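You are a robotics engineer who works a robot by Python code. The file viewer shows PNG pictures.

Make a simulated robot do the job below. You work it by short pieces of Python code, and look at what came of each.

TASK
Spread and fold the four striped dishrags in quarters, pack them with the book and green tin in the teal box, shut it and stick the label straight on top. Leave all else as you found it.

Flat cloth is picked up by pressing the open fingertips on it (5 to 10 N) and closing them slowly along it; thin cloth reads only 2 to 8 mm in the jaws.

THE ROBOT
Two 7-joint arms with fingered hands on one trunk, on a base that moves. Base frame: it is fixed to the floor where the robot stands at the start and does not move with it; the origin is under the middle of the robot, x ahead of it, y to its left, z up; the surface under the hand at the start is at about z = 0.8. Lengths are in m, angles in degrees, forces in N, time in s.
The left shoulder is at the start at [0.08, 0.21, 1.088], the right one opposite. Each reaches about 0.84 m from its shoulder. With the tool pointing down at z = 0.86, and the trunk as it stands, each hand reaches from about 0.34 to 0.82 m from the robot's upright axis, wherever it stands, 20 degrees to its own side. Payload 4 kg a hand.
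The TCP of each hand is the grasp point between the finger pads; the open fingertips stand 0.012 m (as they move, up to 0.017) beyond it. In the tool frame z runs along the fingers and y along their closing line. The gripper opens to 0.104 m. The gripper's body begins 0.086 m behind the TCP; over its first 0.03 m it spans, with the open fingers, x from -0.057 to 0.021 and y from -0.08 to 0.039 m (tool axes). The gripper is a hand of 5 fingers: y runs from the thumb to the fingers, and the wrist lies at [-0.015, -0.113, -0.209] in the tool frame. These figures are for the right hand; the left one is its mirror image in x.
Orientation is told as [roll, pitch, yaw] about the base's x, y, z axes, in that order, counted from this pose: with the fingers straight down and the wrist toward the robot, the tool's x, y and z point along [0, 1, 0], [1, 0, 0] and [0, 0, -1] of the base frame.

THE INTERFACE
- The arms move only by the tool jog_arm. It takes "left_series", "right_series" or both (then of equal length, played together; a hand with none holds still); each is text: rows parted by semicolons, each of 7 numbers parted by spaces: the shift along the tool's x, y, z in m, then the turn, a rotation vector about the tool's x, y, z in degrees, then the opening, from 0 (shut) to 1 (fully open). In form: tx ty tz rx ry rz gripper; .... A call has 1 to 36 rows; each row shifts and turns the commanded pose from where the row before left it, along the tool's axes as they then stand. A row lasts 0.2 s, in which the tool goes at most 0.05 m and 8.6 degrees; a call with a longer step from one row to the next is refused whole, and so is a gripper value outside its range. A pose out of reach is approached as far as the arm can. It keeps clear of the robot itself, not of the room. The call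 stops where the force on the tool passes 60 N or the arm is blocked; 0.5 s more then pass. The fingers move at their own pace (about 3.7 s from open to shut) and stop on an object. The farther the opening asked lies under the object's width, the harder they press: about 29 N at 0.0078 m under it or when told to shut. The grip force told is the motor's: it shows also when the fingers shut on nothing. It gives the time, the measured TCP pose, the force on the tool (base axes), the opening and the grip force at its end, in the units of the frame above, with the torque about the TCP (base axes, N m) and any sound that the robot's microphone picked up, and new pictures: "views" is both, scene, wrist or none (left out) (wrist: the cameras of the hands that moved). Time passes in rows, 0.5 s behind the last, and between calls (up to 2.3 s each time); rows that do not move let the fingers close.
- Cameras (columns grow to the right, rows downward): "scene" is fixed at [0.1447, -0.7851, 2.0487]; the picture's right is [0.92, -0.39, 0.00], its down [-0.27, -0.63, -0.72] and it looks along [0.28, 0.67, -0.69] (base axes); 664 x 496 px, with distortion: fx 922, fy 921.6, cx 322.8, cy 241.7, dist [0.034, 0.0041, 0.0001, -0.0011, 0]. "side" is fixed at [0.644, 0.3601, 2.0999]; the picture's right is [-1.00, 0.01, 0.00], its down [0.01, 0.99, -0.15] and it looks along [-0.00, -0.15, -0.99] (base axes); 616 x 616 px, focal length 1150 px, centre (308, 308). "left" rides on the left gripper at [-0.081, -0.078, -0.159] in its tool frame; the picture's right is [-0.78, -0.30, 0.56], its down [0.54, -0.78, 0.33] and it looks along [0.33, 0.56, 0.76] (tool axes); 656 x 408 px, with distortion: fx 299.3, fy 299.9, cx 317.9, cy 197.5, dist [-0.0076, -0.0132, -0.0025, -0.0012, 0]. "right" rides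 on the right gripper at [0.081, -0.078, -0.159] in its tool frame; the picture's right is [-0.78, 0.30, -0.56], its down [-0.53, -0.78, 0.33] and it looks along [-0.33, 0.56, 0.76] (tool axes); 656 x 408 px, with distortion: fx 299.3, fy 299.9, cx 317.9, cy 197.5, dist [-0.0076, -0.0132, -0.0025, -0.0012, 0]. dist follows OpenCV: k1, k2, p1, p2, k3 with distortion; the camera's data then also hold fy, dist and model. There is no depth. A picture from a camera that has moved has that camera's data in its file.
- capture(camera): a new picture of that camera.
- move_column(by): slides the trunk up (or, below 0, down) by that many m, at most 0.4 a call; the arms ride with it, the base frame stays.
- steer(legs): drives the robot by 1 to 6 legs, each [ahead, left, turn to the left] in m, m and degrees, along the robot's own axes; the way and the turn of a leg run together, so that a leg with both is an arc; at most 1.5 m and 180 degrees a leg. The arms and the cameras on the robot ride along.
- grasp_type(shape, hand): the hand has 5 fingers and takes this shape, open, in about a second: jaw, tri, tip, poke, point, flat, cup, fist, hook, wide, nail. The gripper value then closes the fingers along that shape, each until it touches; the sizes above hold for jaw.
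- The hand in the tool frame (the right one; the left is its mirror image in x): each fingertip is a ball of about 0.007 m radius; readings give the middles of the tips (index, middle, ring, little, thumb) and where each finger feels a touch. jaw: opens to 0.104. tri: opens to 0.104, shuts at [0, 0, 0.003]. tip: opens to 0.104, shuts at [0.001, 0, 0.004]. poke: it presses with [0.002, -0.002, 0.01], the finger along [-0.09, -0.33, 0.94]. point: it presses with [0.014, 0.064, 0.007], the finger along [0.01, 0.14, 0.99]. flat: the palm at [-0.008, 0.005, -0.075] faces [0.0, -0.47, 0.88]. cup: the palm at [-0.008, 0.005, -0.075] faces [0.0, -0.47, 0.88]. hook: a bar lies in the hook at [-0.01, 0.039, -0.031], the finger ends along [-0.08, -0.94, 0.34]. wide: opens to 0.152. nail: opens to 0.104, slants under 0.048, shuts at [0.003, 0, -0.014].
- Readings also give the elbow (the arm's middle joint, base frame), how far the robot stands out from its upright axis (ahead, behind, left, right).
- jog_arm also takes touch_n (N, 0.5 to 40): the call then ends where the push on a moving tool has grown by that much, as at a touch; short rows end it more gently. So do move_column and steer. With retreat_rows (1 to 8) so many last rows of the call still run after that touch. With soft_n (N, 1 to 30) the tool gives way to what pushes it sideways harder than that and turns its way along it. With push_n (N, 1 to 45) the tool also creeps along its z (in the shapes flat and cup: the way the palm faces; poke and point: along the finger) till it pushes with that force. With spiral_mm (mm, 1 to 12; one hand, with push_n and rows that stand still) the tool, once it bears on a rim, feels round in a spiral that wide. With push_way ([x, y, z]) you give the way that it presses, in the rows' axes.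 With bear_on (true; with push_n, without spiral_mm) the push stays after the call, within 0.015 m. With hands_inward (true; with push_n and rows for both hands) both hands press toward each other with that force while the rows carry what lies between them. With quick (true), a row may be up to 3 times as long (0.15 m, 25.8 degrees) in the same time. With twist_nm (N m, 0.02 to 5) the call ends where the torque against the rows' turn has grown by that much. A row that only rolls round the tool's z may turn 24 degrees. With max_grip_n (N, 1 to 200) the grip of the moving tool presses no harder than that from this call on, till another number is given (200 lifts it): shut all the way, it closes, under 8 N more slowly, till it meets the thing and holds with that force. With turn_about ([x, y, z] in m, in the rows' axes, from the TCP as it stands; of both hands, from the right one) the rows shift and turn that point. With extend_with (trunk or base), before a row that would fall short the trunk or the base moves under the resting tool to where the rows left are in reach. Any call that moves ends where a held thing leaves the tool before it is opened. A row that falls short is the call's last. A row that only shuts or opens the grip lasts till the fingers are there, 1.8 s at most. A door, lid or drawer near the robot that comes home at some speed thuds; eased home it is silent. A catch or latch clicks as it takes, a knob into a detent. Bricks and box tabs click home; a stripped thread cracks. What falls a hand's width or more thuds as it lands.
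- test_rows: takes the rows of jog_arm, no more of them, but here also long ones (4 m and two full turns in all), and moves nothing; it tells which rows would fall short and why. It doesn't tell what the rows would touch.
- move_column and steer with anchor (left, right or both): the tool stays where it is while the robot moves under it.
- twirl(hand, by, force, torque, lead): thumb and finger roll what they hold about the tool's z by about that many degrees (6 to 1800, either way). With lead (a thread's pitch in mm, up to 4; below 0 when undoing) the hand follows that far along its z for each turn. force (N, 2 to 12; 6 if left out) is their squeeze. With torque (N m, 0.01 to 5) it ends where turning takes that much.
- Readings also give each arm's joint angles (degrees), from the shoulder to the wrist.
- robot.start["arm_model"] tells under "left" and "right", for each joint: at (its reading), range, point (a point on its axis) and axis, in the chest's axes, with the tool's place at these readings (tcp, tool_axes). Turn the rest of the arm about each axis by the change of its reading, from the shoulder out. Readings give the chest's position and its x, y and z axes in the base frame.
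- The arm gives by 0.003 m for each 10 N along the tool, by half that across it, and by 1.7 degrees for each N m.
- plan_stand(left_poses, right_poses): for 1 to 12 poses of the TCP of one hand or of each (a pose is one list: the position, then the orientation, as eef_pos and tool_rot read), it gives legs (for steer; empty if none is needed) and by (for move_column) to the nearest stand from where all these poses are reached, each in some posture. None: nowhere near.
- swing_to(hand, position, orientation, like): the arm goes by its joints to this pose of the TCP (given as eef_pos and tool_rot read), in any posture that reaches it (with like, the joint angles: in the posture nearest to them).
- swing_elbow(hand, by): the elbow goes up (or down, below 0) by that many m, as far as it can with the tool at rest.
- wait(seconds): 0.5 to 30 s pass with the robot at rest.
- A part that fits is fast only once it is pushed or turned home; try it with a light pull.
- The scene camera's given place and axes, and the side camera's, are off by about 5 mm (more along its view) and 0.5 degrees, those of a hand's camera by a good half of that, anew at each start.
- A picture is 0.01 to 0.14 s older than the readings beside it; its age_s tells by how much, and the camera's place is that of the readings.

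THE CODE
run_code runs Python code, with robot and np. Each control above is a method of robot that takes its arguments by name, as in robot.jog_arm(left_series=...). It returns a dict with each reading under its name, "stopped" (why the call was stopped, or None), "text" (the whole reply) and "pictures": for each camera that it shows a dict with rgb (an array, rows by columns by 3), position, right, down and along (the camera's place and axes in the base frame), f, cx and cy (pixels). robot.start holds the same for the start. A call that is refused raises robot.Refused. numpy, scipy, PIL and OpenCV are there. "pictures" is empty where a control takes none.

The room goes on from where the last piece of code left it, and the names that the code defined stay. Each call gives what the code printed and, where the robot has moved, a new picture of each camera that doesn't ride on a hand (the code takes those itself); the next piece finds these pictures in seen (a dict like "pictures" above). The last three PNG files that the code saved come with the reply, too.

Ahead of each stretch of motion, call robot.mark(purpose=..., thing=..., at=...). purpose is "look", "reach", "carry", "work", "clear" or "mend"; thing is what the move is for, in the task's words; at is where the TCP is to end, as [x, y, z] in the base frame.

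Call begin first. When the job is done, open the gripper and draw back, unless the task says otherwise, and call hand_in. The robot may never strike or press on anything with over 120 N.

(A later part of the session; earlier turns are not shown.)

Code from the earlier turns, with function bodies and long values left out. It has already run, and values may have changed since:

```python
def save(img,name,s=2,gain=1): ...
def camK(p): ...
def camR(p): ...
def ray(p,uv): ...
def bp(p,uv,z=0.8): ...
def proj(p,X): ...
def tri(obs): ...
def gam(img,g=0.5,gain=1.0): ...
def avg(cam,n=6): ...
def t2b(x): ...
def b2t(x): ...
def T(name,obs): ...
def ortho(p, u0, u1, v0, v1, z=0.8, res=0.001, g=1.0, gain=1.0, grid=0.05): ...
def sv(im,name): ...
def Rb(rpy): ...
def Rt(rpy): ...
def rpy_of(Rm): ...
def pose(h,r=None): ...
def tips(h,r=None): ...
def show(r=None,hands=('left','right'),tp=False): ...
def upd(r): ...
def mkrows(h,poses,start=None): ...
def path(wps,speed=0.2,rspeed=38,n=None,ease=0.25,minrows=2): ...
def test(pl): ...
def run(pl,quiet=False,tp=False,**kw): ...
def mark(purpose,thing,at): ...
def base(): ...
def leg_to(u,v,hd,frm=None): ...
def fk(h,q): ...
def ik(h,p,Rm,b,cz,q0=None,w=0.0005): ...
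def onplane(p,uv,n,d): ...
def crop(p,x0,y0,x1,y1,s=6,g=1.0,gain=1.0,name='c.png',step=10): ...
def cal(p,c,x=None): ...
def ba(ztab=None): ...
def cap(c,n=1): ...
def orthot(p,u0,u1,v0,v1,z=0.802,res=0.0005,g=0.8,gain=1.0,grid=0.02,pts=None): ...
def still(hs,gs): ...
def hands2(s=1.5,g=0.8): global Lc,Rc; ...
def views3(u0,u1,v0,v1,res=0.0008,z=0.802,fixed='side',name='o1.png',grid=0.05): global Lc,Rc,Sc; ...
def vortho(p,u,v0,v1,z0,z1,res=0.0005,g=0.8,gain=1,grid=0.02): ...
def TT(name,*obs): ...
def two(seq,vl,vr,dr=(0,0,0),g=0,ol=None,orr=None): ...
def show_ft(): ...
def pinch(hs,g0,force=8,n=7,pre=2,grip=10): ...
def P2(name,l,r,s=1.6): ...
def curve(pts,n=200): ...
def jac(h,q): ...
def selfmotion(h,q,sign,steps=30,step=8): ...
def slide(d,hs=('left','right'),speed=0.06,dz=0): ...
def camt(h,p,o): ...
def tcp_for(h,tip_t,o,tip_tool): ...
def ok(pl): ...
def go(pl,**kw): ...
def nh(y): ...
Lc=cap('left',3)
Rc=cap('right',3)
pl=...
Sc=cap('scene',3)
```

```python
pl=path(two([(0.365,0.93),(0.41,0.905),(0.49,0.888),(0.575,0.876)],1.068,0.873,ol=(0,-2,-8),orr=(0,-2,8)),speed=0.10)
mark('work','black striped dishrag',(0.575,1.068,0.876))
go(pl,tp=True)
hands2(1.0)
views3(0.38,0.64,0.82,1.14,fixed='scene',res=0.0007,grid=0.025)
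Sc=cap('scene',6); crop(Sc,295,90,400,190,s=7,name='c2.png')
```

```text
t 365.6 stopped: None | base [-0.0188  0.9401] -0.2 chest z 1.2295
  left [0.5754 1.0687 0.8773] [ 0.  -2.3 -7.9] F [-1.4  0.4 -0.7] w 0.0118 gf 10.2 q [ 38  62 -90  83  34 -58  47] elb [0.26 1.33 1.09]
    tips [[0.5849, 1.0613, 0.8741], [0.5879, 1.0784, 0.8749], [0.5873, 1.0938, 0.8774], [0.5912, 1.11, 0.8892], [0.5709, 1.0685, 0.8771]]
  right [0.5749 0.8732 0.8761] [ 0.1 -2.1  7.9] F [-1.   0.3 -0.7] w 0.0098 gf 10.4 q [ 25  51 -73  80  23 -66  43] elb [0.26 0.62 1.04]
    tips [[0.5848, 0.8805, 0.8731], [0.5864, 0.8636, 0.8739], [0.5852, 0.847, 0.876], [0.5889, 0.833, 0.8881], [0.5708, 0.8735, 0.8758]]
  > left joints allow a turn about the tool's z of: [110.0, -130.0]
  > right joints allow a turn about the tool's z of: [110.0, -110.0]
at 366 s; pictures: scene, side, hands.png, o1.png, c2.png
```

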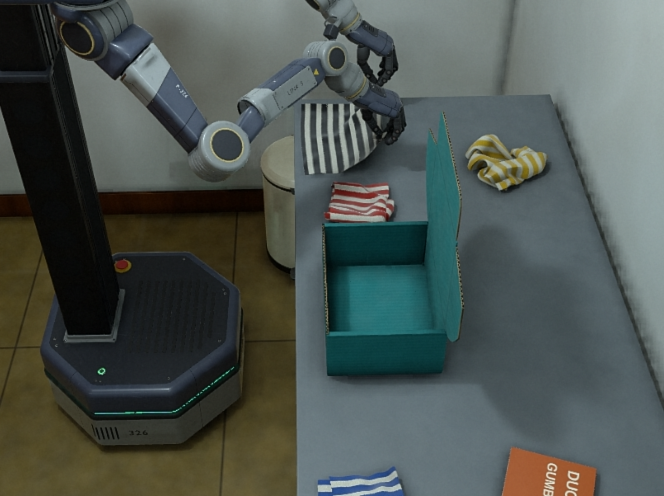

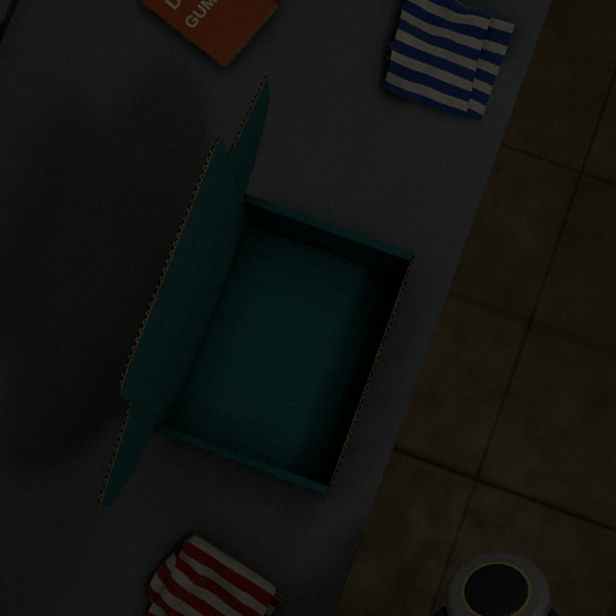

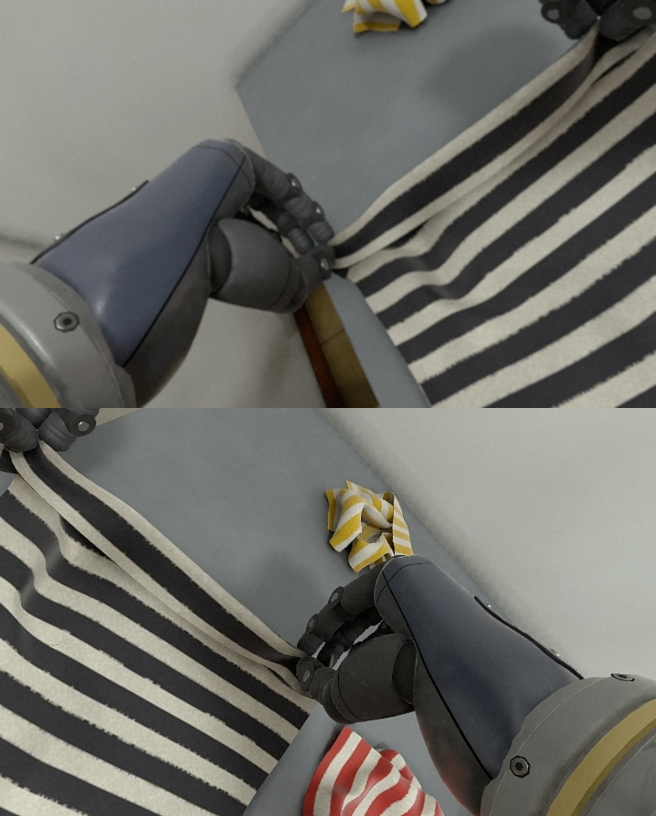

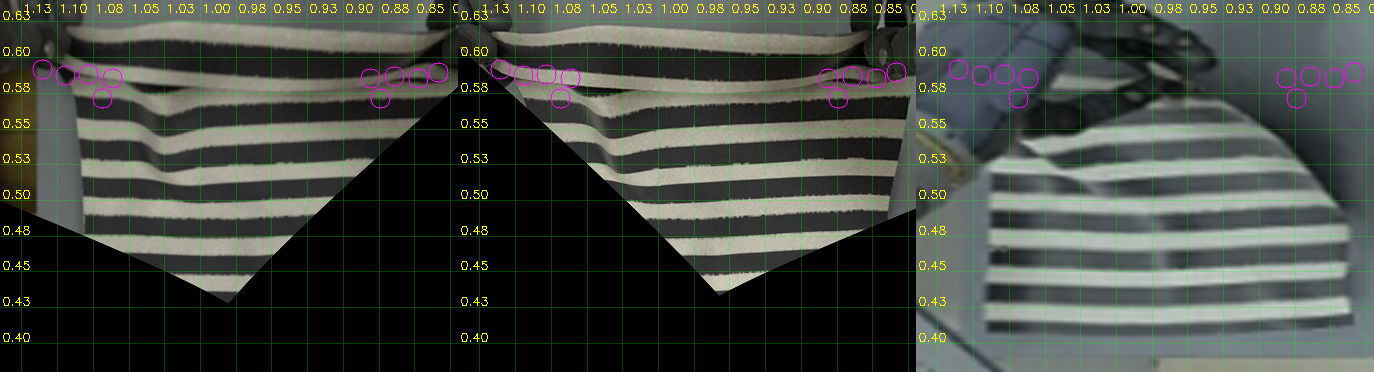

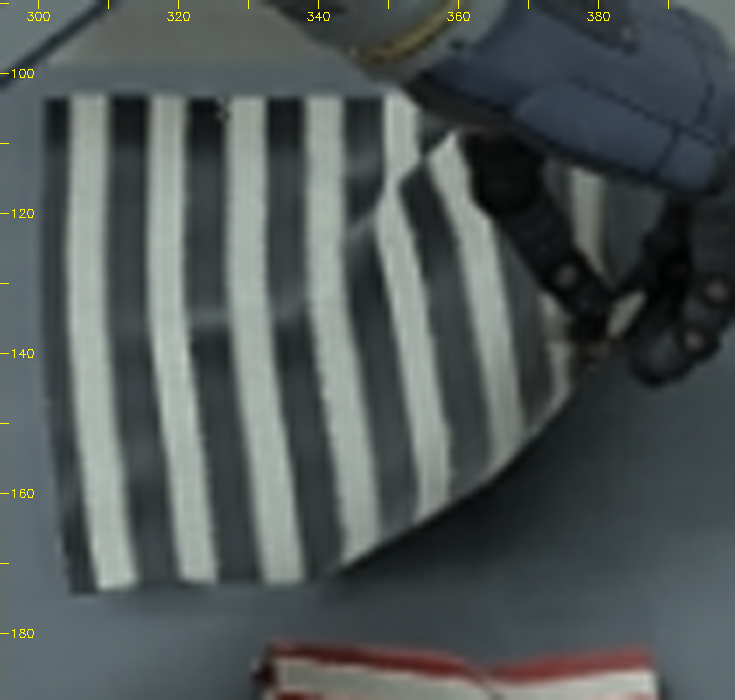

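```python
pl=path(two([(0.53,0.878),(0.487,0.868),(0.457,0.845),(0.443,0.823)],1.064,0.869,ol=(0,-2,-8),orr=(0,-2,8)),speed=0.08)
mark('work','black striped dishrag',(0.443,1.064,0.823))
go(pl,tp=True)
hands2(1.0)
views3(0.36,0.60,0.80,1.14,fixed='scene',res=0.0007,grid=0.025)
```

```text
t 368.5 stopped: None | base [-0.0188  0.9401] -0.2 chest z 1.2305
  left [0.4421 1.0641 0.8232] [-0.2 -1.9 -7.9] F [-1.4  1.6  1.7] w 0.0118 gf 9.6 q [  57   49 -110  105   13  -62   59] elb [0.17 1.35 1.04]
    tips [[0.4516, 1.0567, 0.82], [0.4546, 1.0737, 0.8207], [0.4539, 1.0892, 0.8232], [0.4579, 1.1054, 0.8349], [0.4376, 1.0639, 0.8231]]
  right [0.4429 0.8683 0.8235] [-0.2 -1.9  7.9] F [-0.8 -0.1  0.7] w 0.0098 gf 10.0 q [ 48  33 -96 102   4 -69  49] elb [0.15 0.59 0.98]
    tips [[0.4528, 0.8756, 0.8204], [0.4544, 0.8587, 0.8214], [0.4532, 0.8422, 0.8235], [0.457, 0.8282, 0.8357], [0.4389, 0.8687, 0.8232]]
  > left joints allow a turn about the tool's z of: [40.0, -80.0]
  > right joints allow a turn about the tool's z of: [80.0, -210.0]
at 369 s; pictures: scene, side, hands.png, o1.png
```

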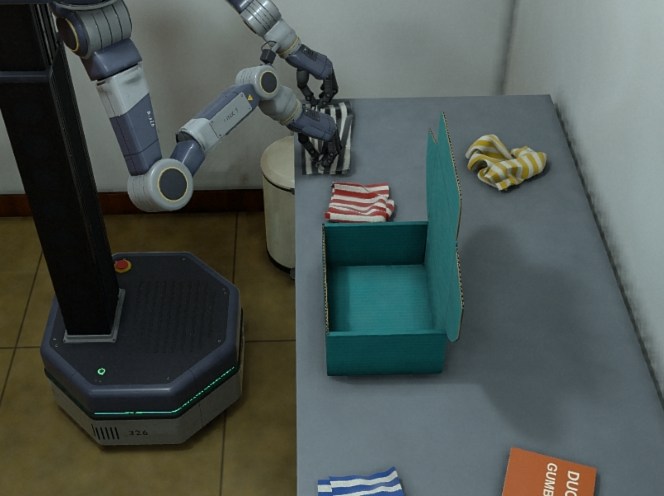

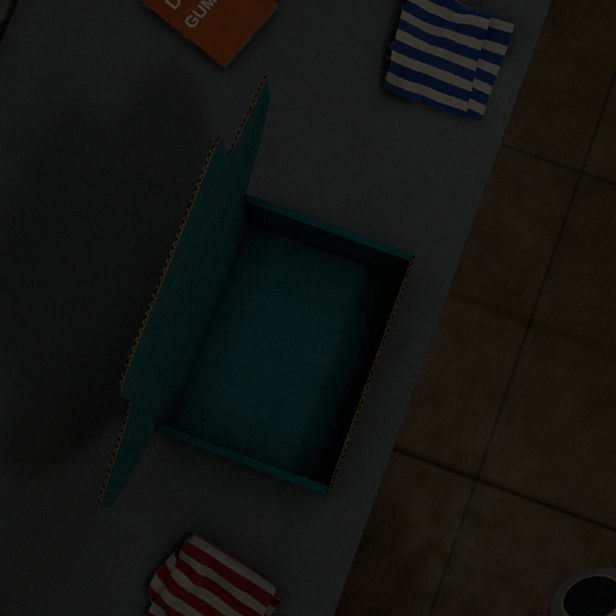

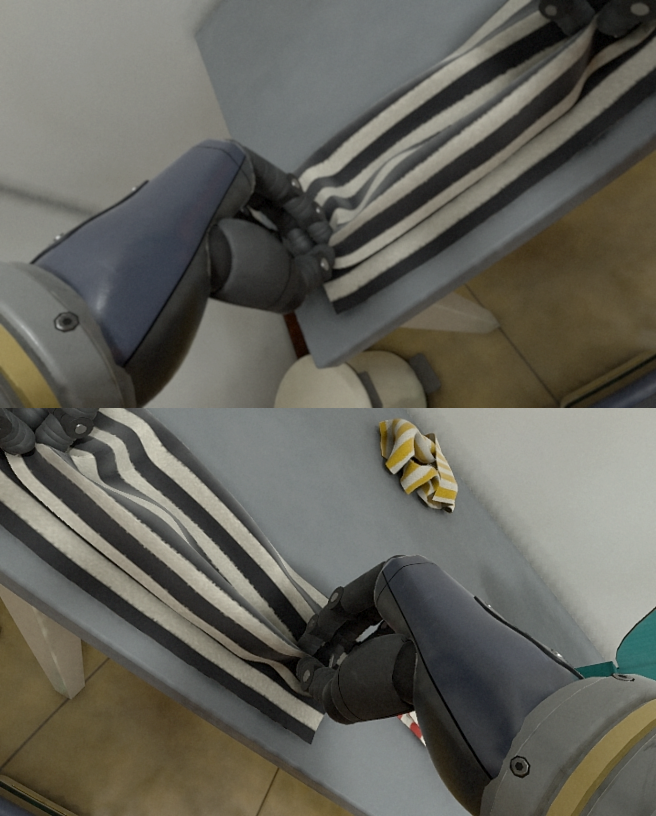

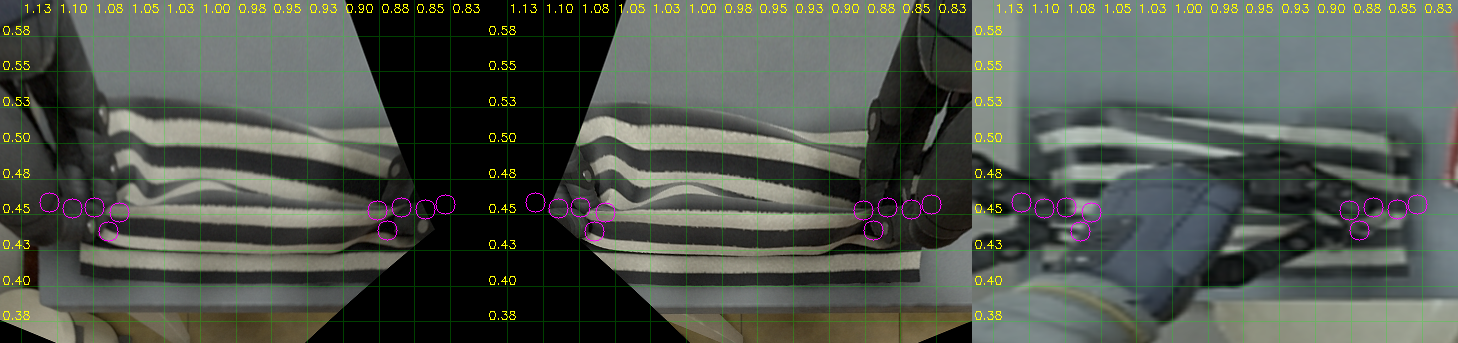

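```python
pl=path(two([(0.430,0.823)],1.064,0.869),speed=0.04)
go(pl,quiet=True)
pl=path(two([(0.418,0.824)],1.064,0.869,g=0.41),n=5)
go(pl,quiet=True)
pl=path({'left':[((0.42,1.066,0.85),(0,-4,-10),0.41),((0.44,1.13,0.90),(0,-7,-22),0.41),((0.47,1.19,0.94),(0,-8,-30),0.41)],
 'right':[((0.42,0.869,0.85),(0,-2,12),0.45),((0.44,0.91,0.87),(0,-2,50),0.55),((0.462,0.963,0.845),(0,-2,88),0.62)]},speed=0.14)
print(len(pl['left']),min(np.linalg.norm(camt('left',x[0],x[1])-camt('right',y[0],y[1])) for x,y in zip(pl['left'],pl['right'])))
mark('reach','black striped dishrag',(0.462,0.963,0.815))
go(pl,tp=True)
hands2(1.0)
views3(0.36,0.60,0.80,1.14,fixed='scene',res=0.0007,grid=0.025)
```

```text
15 0.06091560880087585
t 375.0 stopped: None | base [-0.0188  0.9401] -0.2 chest z 1.2309
  left [0.4695 1.1894 0.9395] [  0.   -7.8 -29.9] F [-0.6  0.6  1.2] w 0.0417 gf 0.1 q [  71   96 -117  106   78  -18   12] elb [0.14 1.44 1.27]
    tips [[0.4907, 1.1703, 0.939], [0.4997, 1.1836, 0.9392], [0.5087, 1.1984, 0.9433], [0.516, 1.2116, 0.9557], [0.4457, 1.2039, 0.9337]]
  right [0.4624 0.9638 0.8445] [-0.2 -1.8 87.9] F [-0.7 -1.1  1.4] w 0.0638 gf 0.0 q [ 24  59 -87  72  88 -55 -50] elb [0.29 0.61 1.08]
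    tips [[0.458, 1.0026, 0.8421], [0.4746, 1.0024, 0.8418], [0.4912, 1.0027, 0.8446], [0.5072, 1.0033, 0.8585], [0.461, 0.9243, 0.8404]]
  > left joints allow a turn about the tool's z of: [0.0, 0.0]
  > right joints allow a turn about the tool's z of: [220.0, -110.0]
at 375 s; pictures: scene, side, hands.png, o1.png
```

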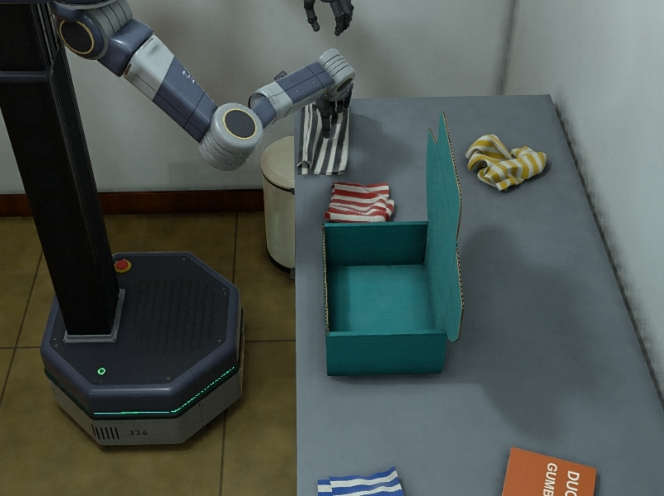

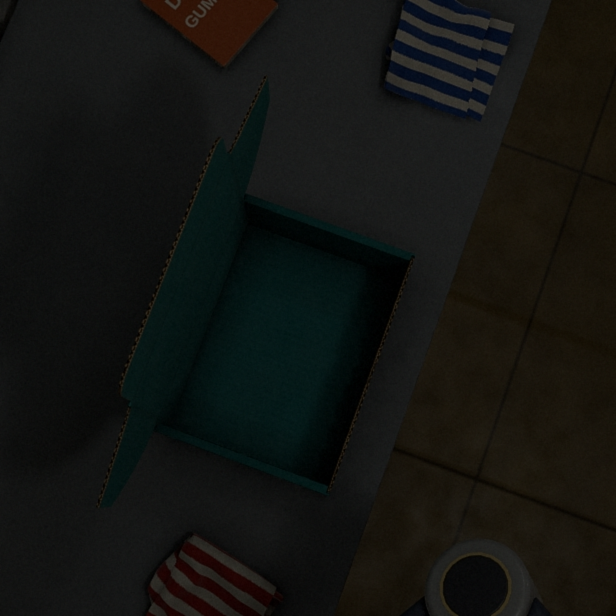

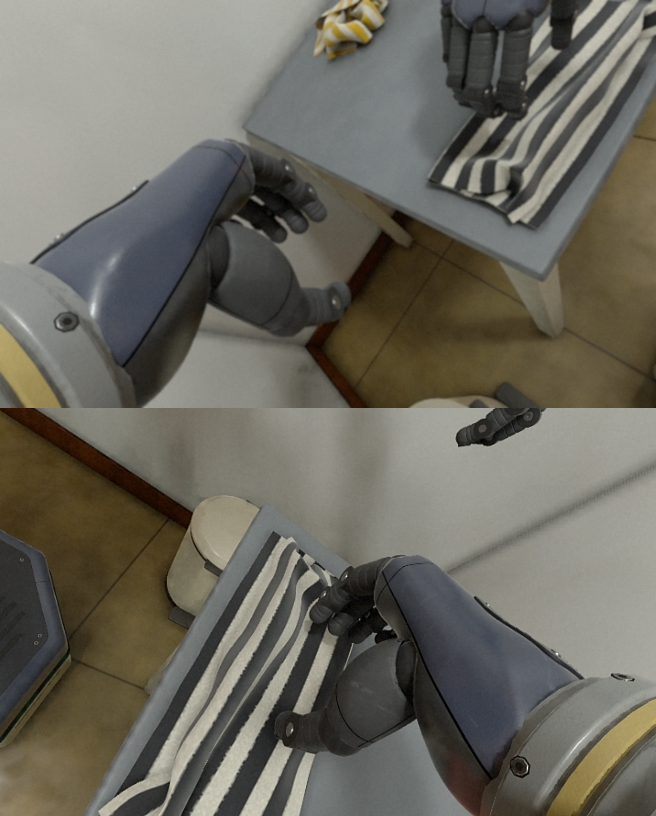

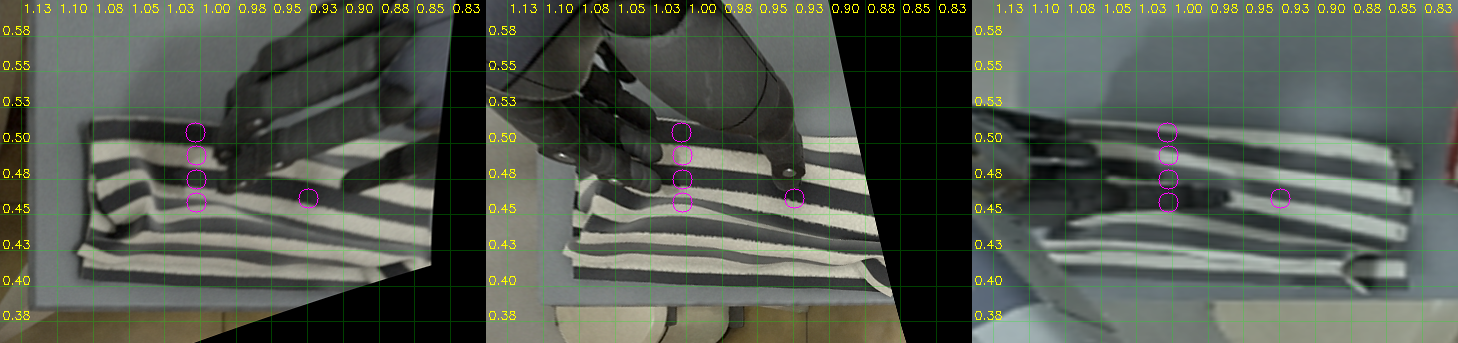

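```python
Lc=cap('left',3); Rc=cap('right',3); Sc=cap('scene',6)
crop(Lc,410,0,656,240,s=4,name='c1.png')
crop(Rc,80,110,380,408,s=3.3,name='c3.png')
crop(Sc,285,90,380,190,s=8,name='c2.png')
```

```text
at 375 s; pictures: c1.png, c3.png, c2.png
```

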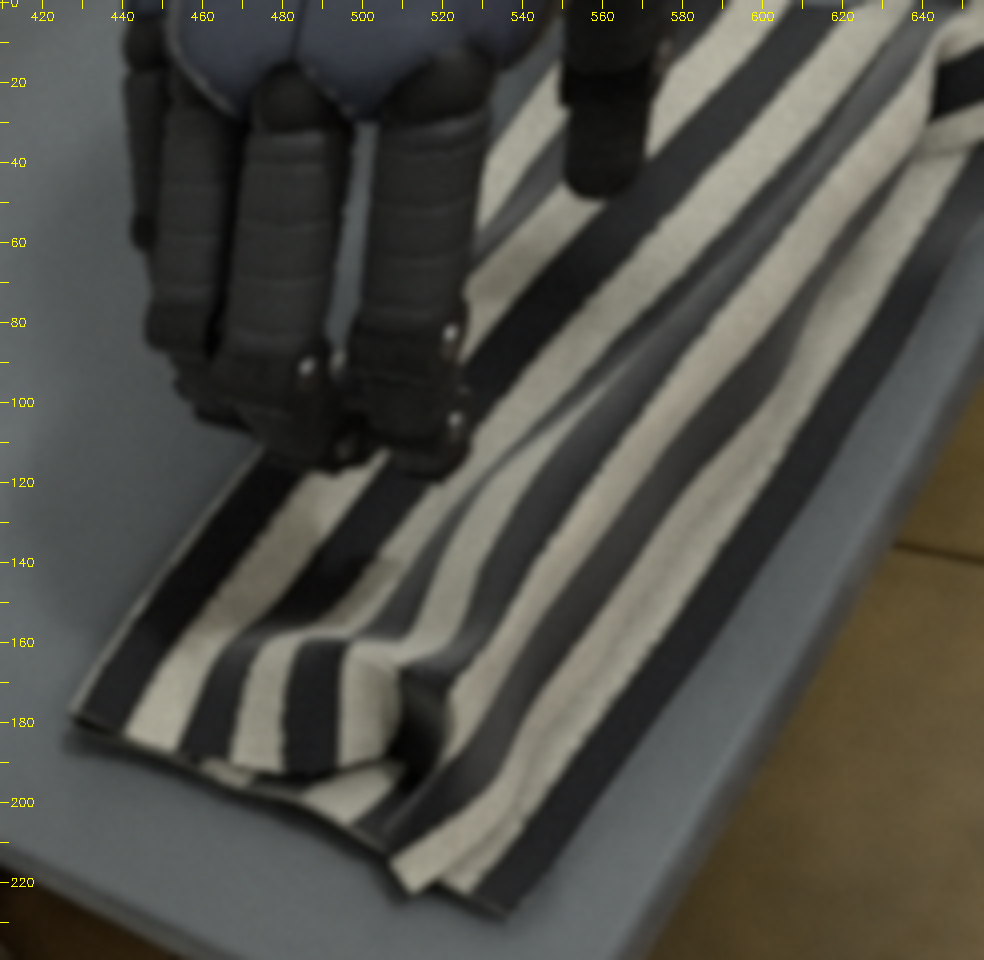

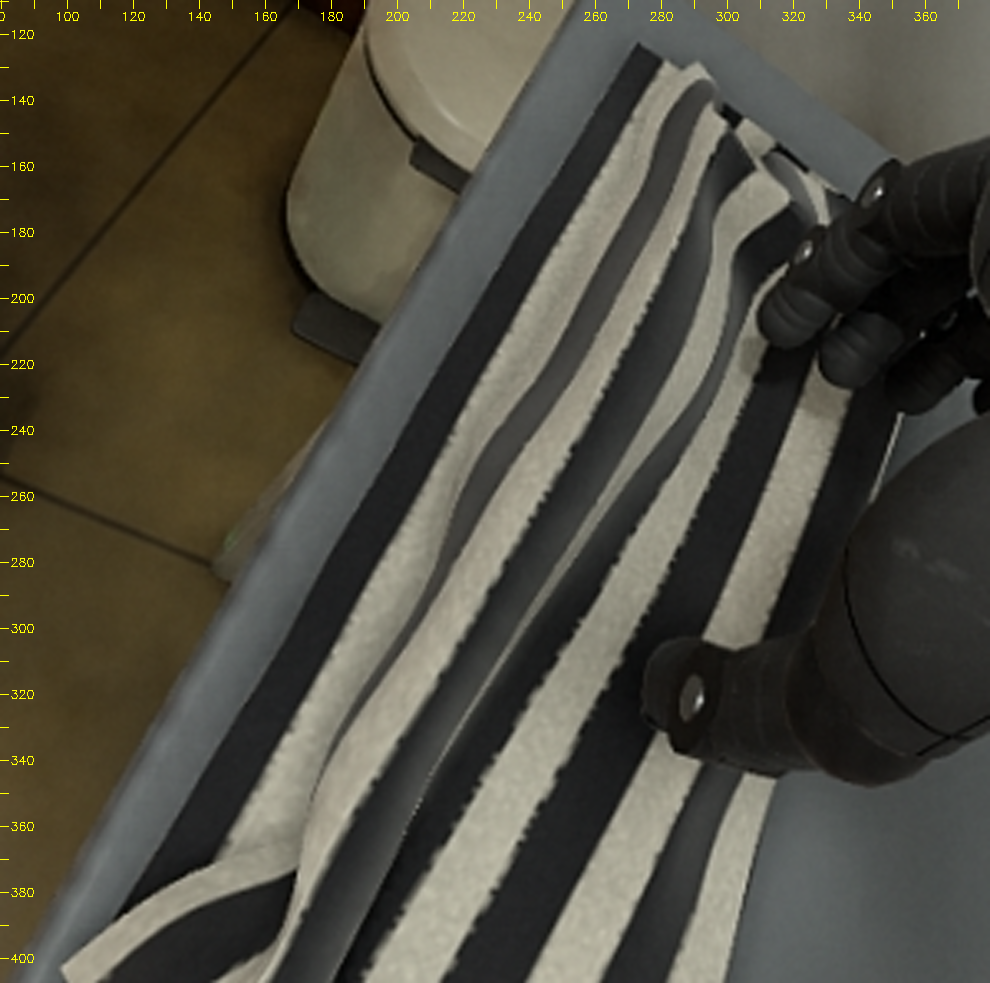

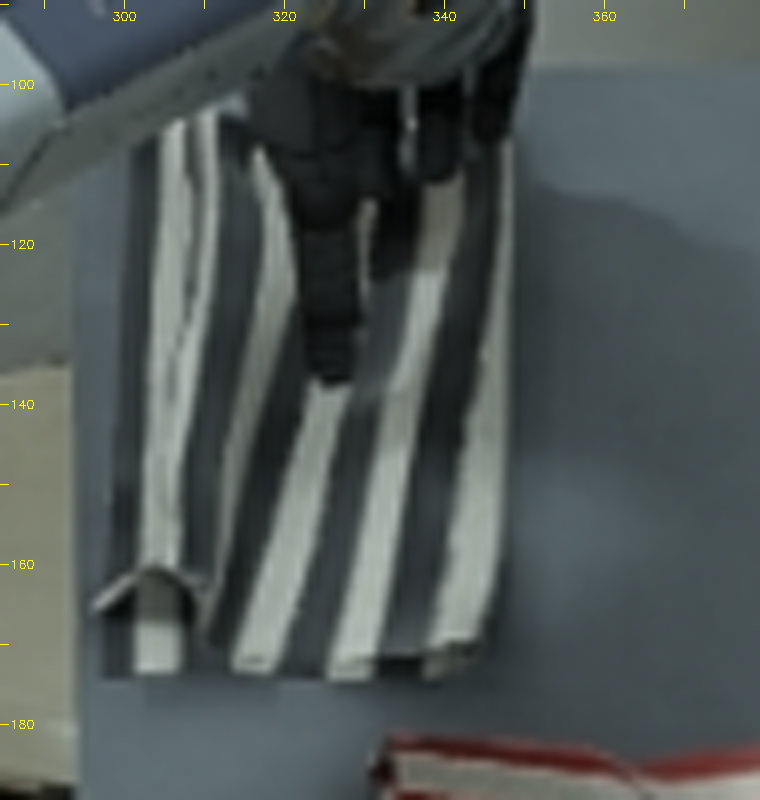

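```python
pl=path({'right':[((0.463,0.964,0.828),(0,-2,87),0.62),((0.463,0.964,0.815),(0,-2,87),0.62)]},speed=0.05)
go(pl,tp=True)
mark('work','black striped dishrag',(0.463,0.964,0.95))
pinch(('right',),0.62,force=9,n=9,grip=10)
hands2(1.0)
Sc=cap('scene',4);crop(Sc,285,90,380,190,s=7,name='c2.png')
```

```text
t 376.1 stopped: None | base [-0.0188  0.9401] -0.2 chest z 1.2298
  right [0.4623 0.9639 0.8149] [ 0.3 -2.  87.1] F [-0.  -0.2  1.1] w 0.0638 gf 0.1 q [ 23  56 -88  68  89 -52 -53] elb [0.28 0.61 1.06]
    tips [[0.4585, 1.0027, 0.8127], [0.4751, 1.0023, 0.8122], [0.4917, 1.0024, 0.8149], [0.5078, 1.0027, 0.8287], [0.4604, 0.9245, 0.8106]]
  > right joints allow a turn about the tool's z of: [210.0, -80.0]
t 380.0 stopped: None | base [-0.0188  0.9401] -0.2 chest z 1.2299
  right [0.4633 0.9669 0.8106] [ 0.1 -2.7 87.1] F [-0.4  1.6  9. ] w 0.0185 gf 10.2 q [ 23  56 -88  67  89 -52 -54] elb [0.28 0.61 1.06]
    tips [[0.4579, 0.9799, 0.8088], [0.4755, 0.9802, 0.8088], [0.4917, 0.9761, 0.8113], [0.508, 0.9774, 0.8235], [0.4623, 0.9602, 0.8106]]
  > left_mean force: [-0.03, 0.84, 0.78]
  > right_mean force: [-0.27, -0.34, 7.31]
  > right joints allow a turn about the tool's z of: [210.0, -80.0]
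at 380 s; pictures: scene, side, hands.png, c2.png
```

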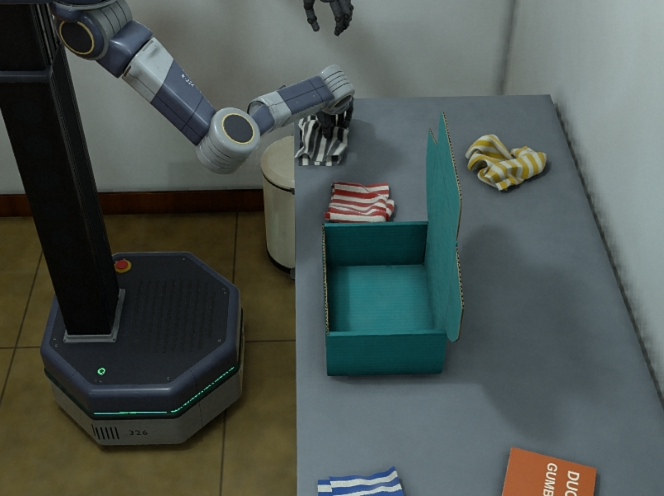

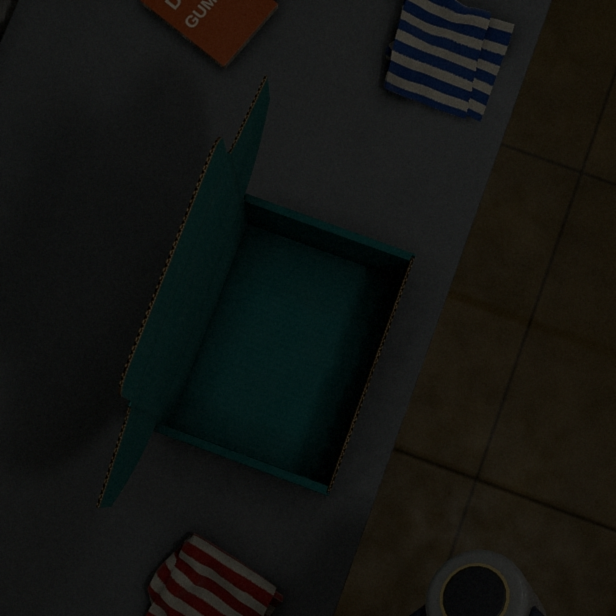

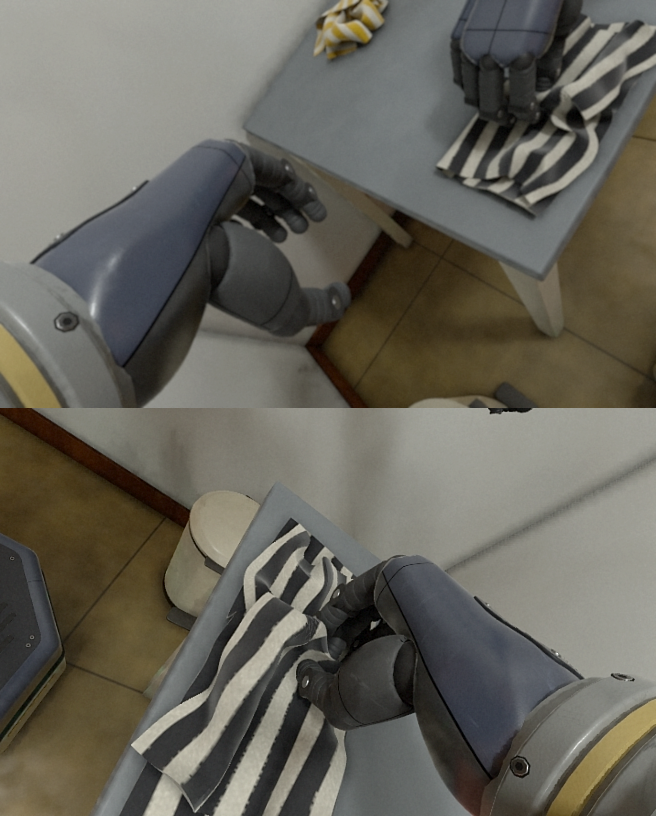

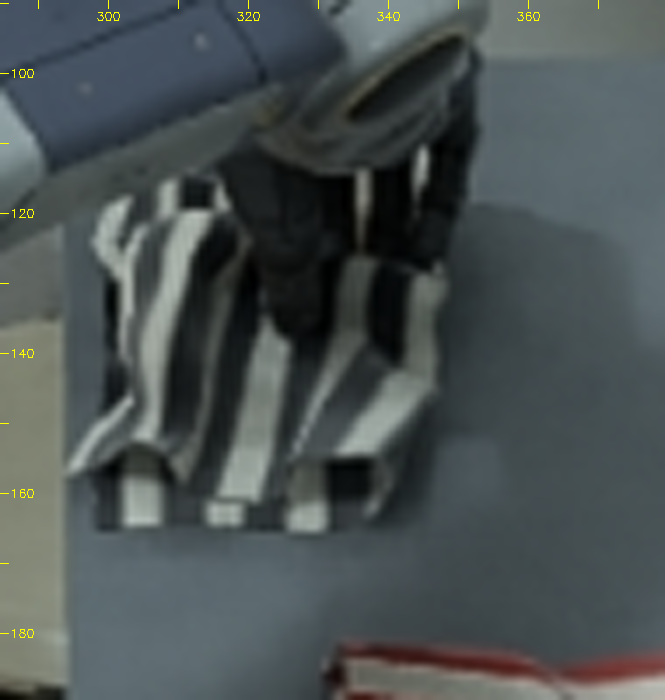

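```python
pl=path({'right':[((0.465,0.966,0.865),(0,-2,87),0)]},speed=0.06)
go(pl,tp=True)
hands2(1.0)
Sc=cap('scene',4);crop(Sc,285,80,380,190,s=7,name='c2.png')
```

```text
t 381.7 stopped: None | base [-0.0188  0.9401] -0.2 chest z 1.2301
  right [0.4648 0.9637 0.8595] [ 0.1 -1.6 87.1] F [ 0.1 -0.2 -2. ] w 0.0095 gf 10.4 q [ 24  61 -87  73  89 -56 -47] elb [0.29 0.6  1.08]
    tips [[0.4589, 0.9751, 0.8573], [0.4765, 0.9741, 0.8567], [0.4927, 0.9694, 0.8594], [0.5083, 0.9707, 0.8715], [0.4632, 0.9588, 0.8578]]
  > right joints allow a turn about the tool's z of: [220.0, -110.0]
  off goal right [-0.0002 -0.0023 -0.0055]
at 382 s; pictures: scene, side, hands.png, c2.png
```

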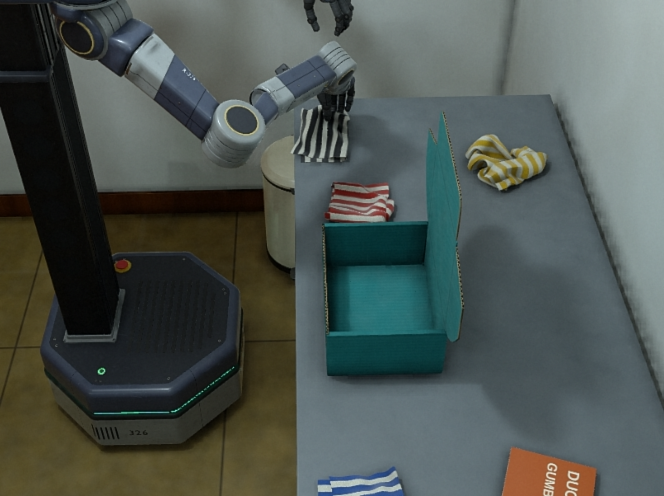

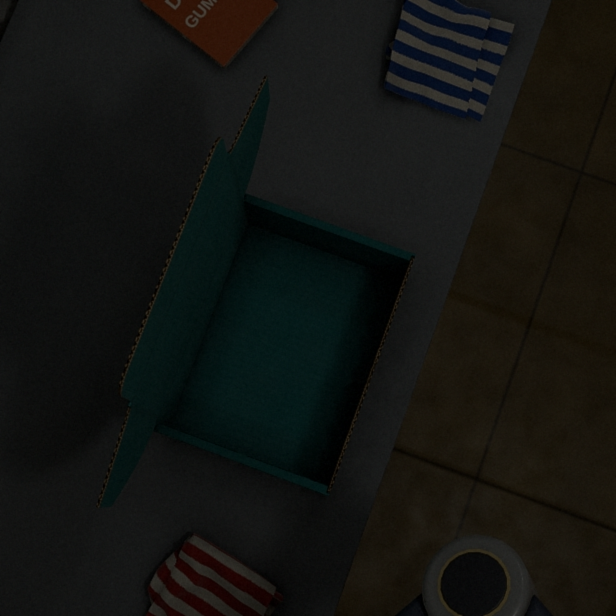

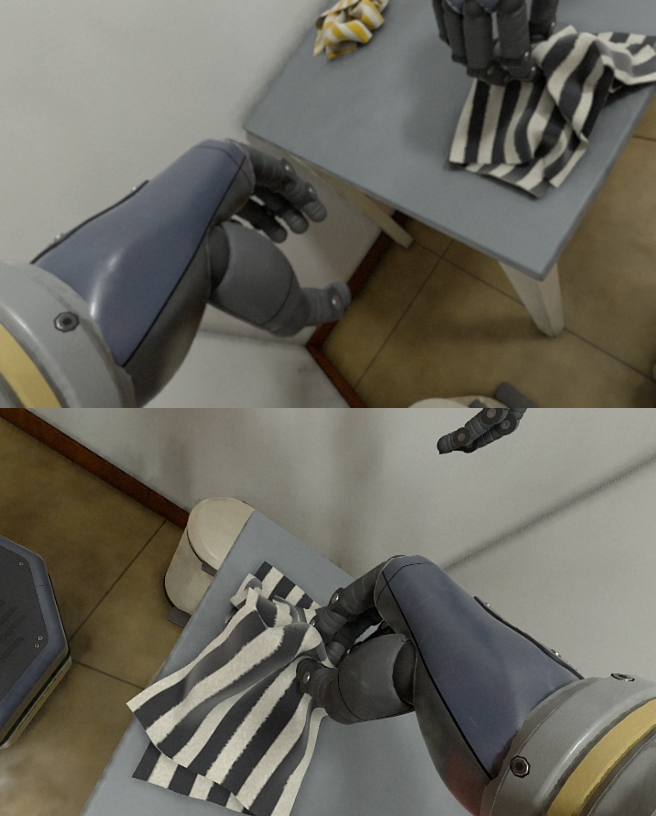

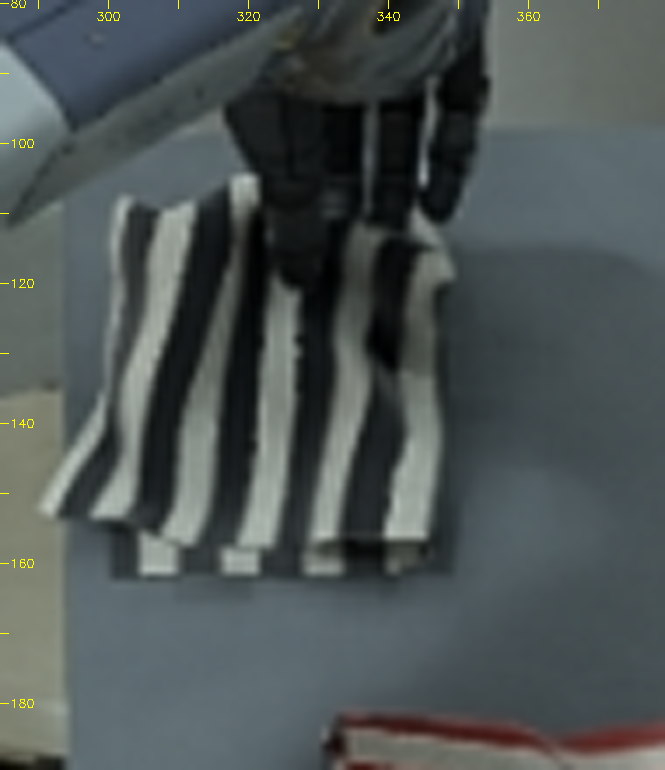

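```python
Lc=cap('left',3); Rc=cap('right',3)
crop(Lc,430,0,656,220,s=4.5,g=0.7,name='c1.png')
crop(Rc,100,130,360,408,s=3.3,g=0.7,name='c3.png')
```

```text
at 382 s; pictures: c1.png, c3.png
```

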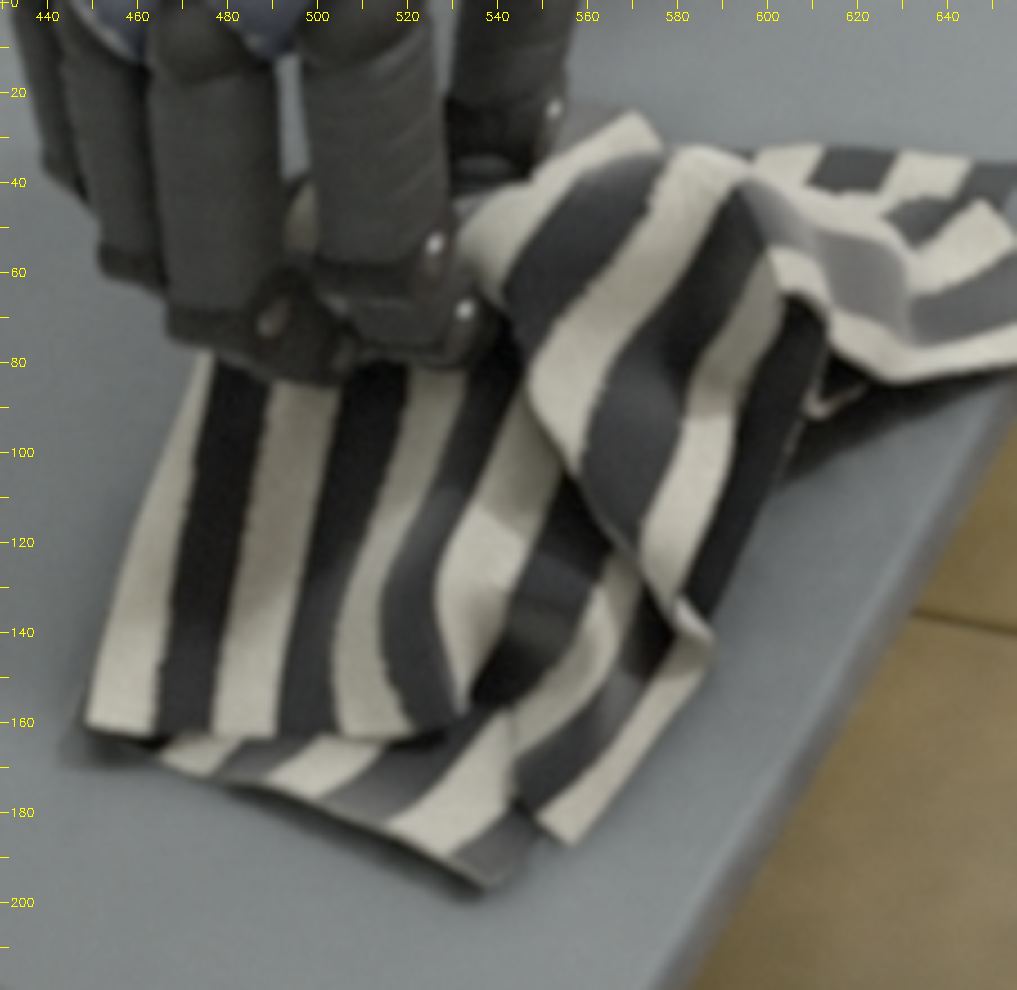

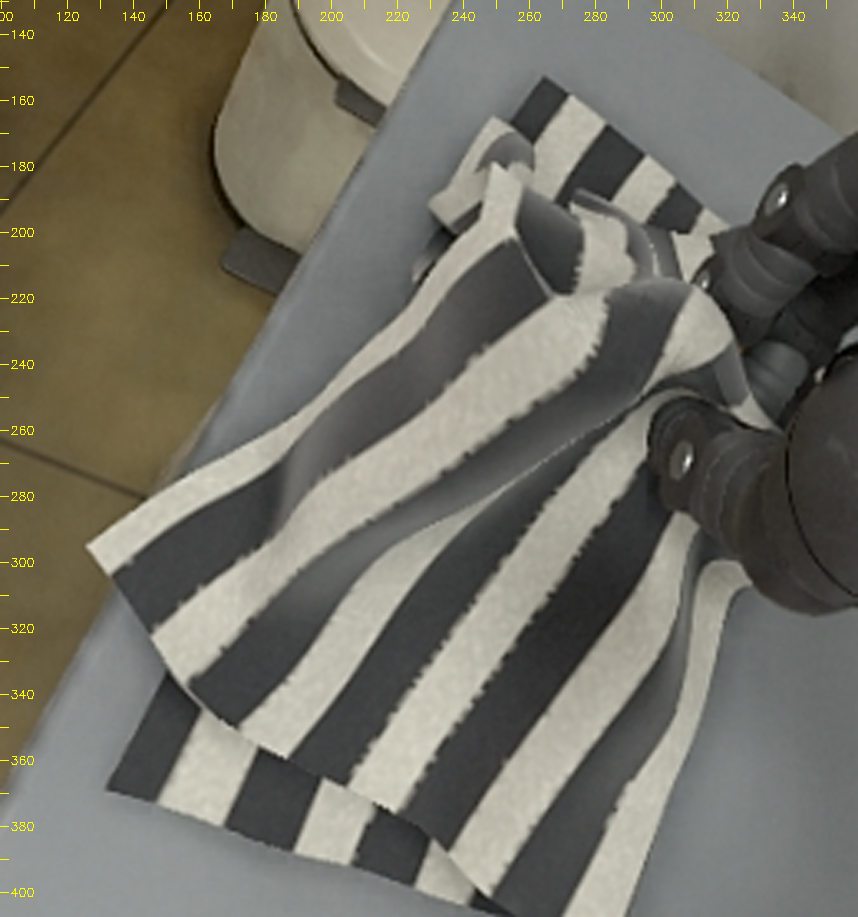

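```python
pl=path({'right':[((0.468,0.965,0.905),(0,-2,87),0)]},speed=0.07)
go(pl,tp=True)
Lc=cap('left',3); Rc=cap('right',3)
crop(Lc,430,0,656,220,s=4,g=0.7,name='c1.png')
crop(Rc,100,130,360,408,s=3,g=0.7,name='c3.png')
Sc=cap('scene',4);crop(Sc,285,60,380,190,s=6,name='c2.png')
```

```text
t 383.3 stopped: None | base [-0.0188  0.9401] -0.2 chest z 1.2301
  right [0.4677 0.9653 0.9055] [ 0.1 -1.6 87.1] F [ 0.5 -0.7 -1.6] w 0.0095 gf 9.9 q [ 24  65 -83  77  90 -60 -43] elb [0.3 0.6 1.1]
    tips [[0.4618, 0.9768, 0.9033], [0.4794, 0.9757, 0.9027], [0.4956, 0.971, 0.9054], [0.5112, 0.9724, 0.9175], [0.4661, 0.9604, 0.9038]]
  > right joints allow a turn about the tool's z of: [210.0, -120.0]
at 384 s; pictures: scene, side, c1.png, c3.png, c2.png
```

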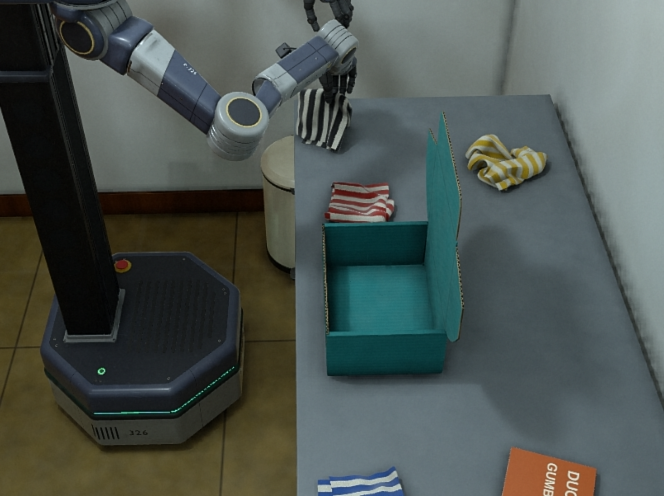

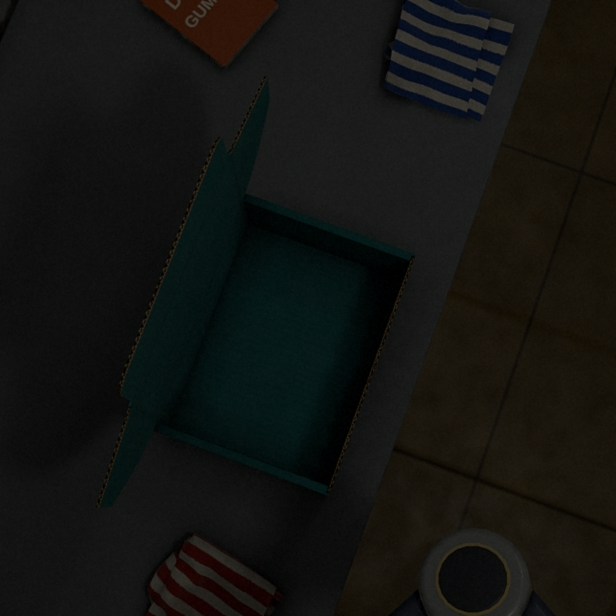

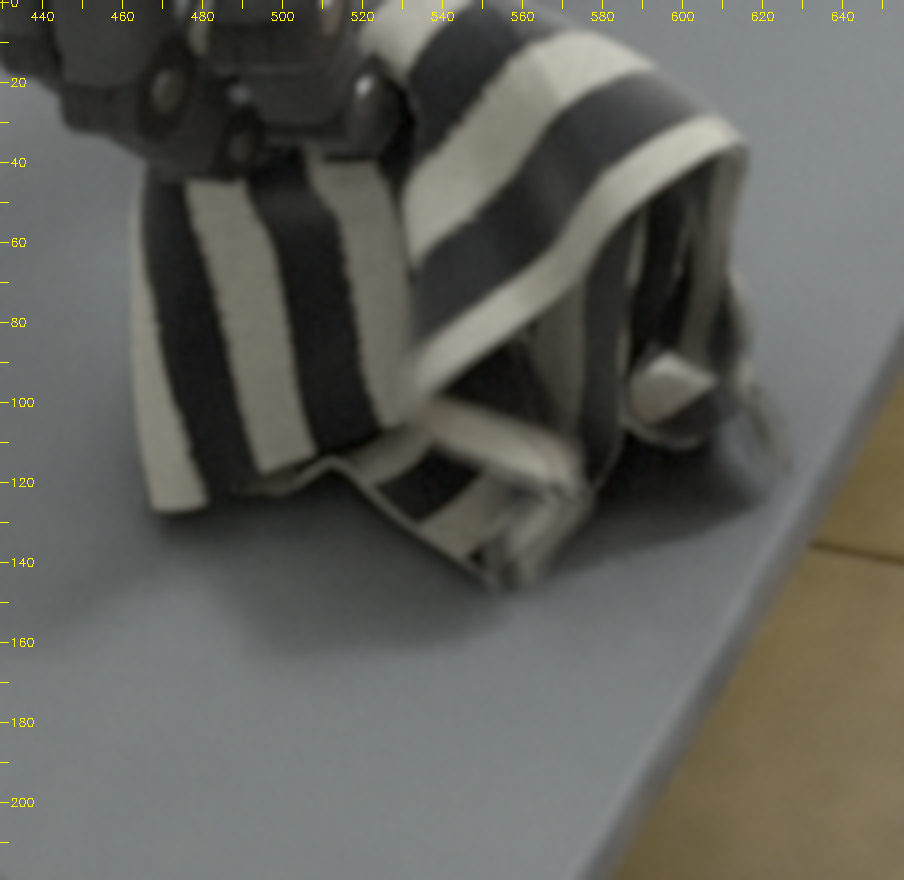

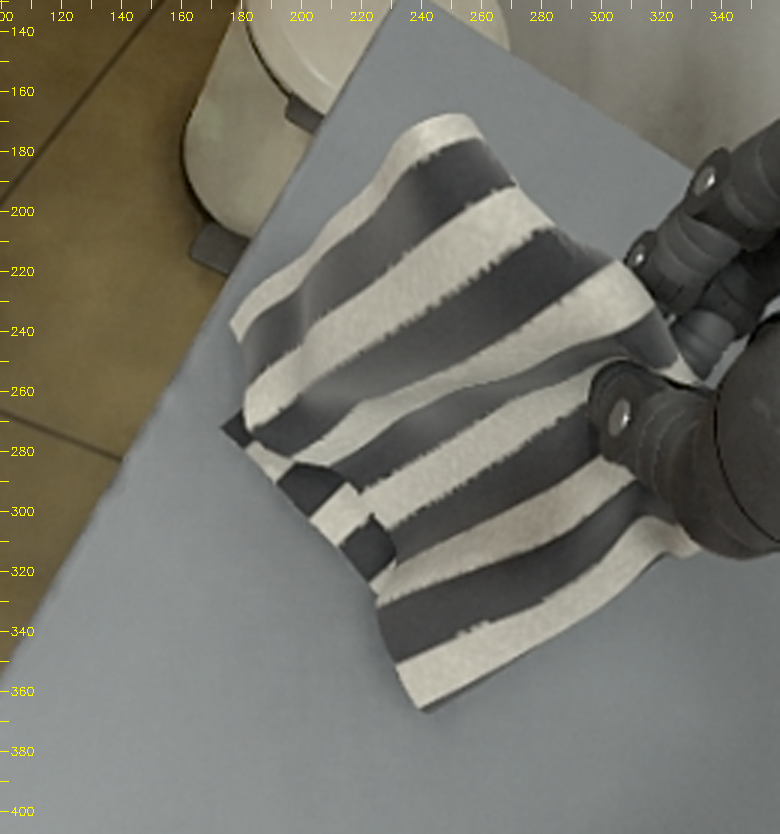

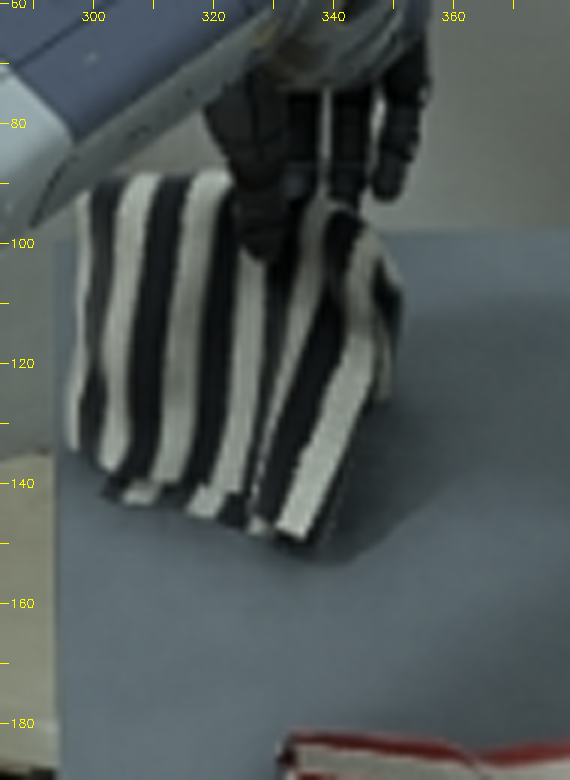

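```python
pl=path({'right':[((0.50,0.95,0.945),(0,-2,72),0),((0.62,0.85,0.96),(0,-4,30),0),((0.725,0.755,0.935),(0,-8,-8),0)]},speed=0.13)
mark('carry','black striped dishrag',(0.615,0.745,0.826))
go(pl,tp=True)
hands2(1.0)
Sc=cap('scene',4);crop(Sc,380,60,520,230,s=5,name='c2.png')
```

```text
t 388.3 stopped: None | base [-0.0188  0.9401] -0.2 chest z 1.2298
  right [0.7253 0.7542 0.9337] [ 0.2 -7.9 -8.2] F [-1.   0.9 -2.4] w 0.009 gf 9.8 q [ 21  74 -82  48  41 -50  48] elb [0.32 0.61 1.14]
    tips [[0.7369, 0.7593, 0.9328], [0.7354, 0.7432, 0.9323], [0.7284, 0.7259, 0.9343], [0.727, 0.7104, 0.9466], [0.7209, 0.7546, 0.9317]]
  > right joints allow a turn about the tool's z of: [60.0, -60.0]
at 390 s; pictures: scene, side, hands.png, c2.png
```

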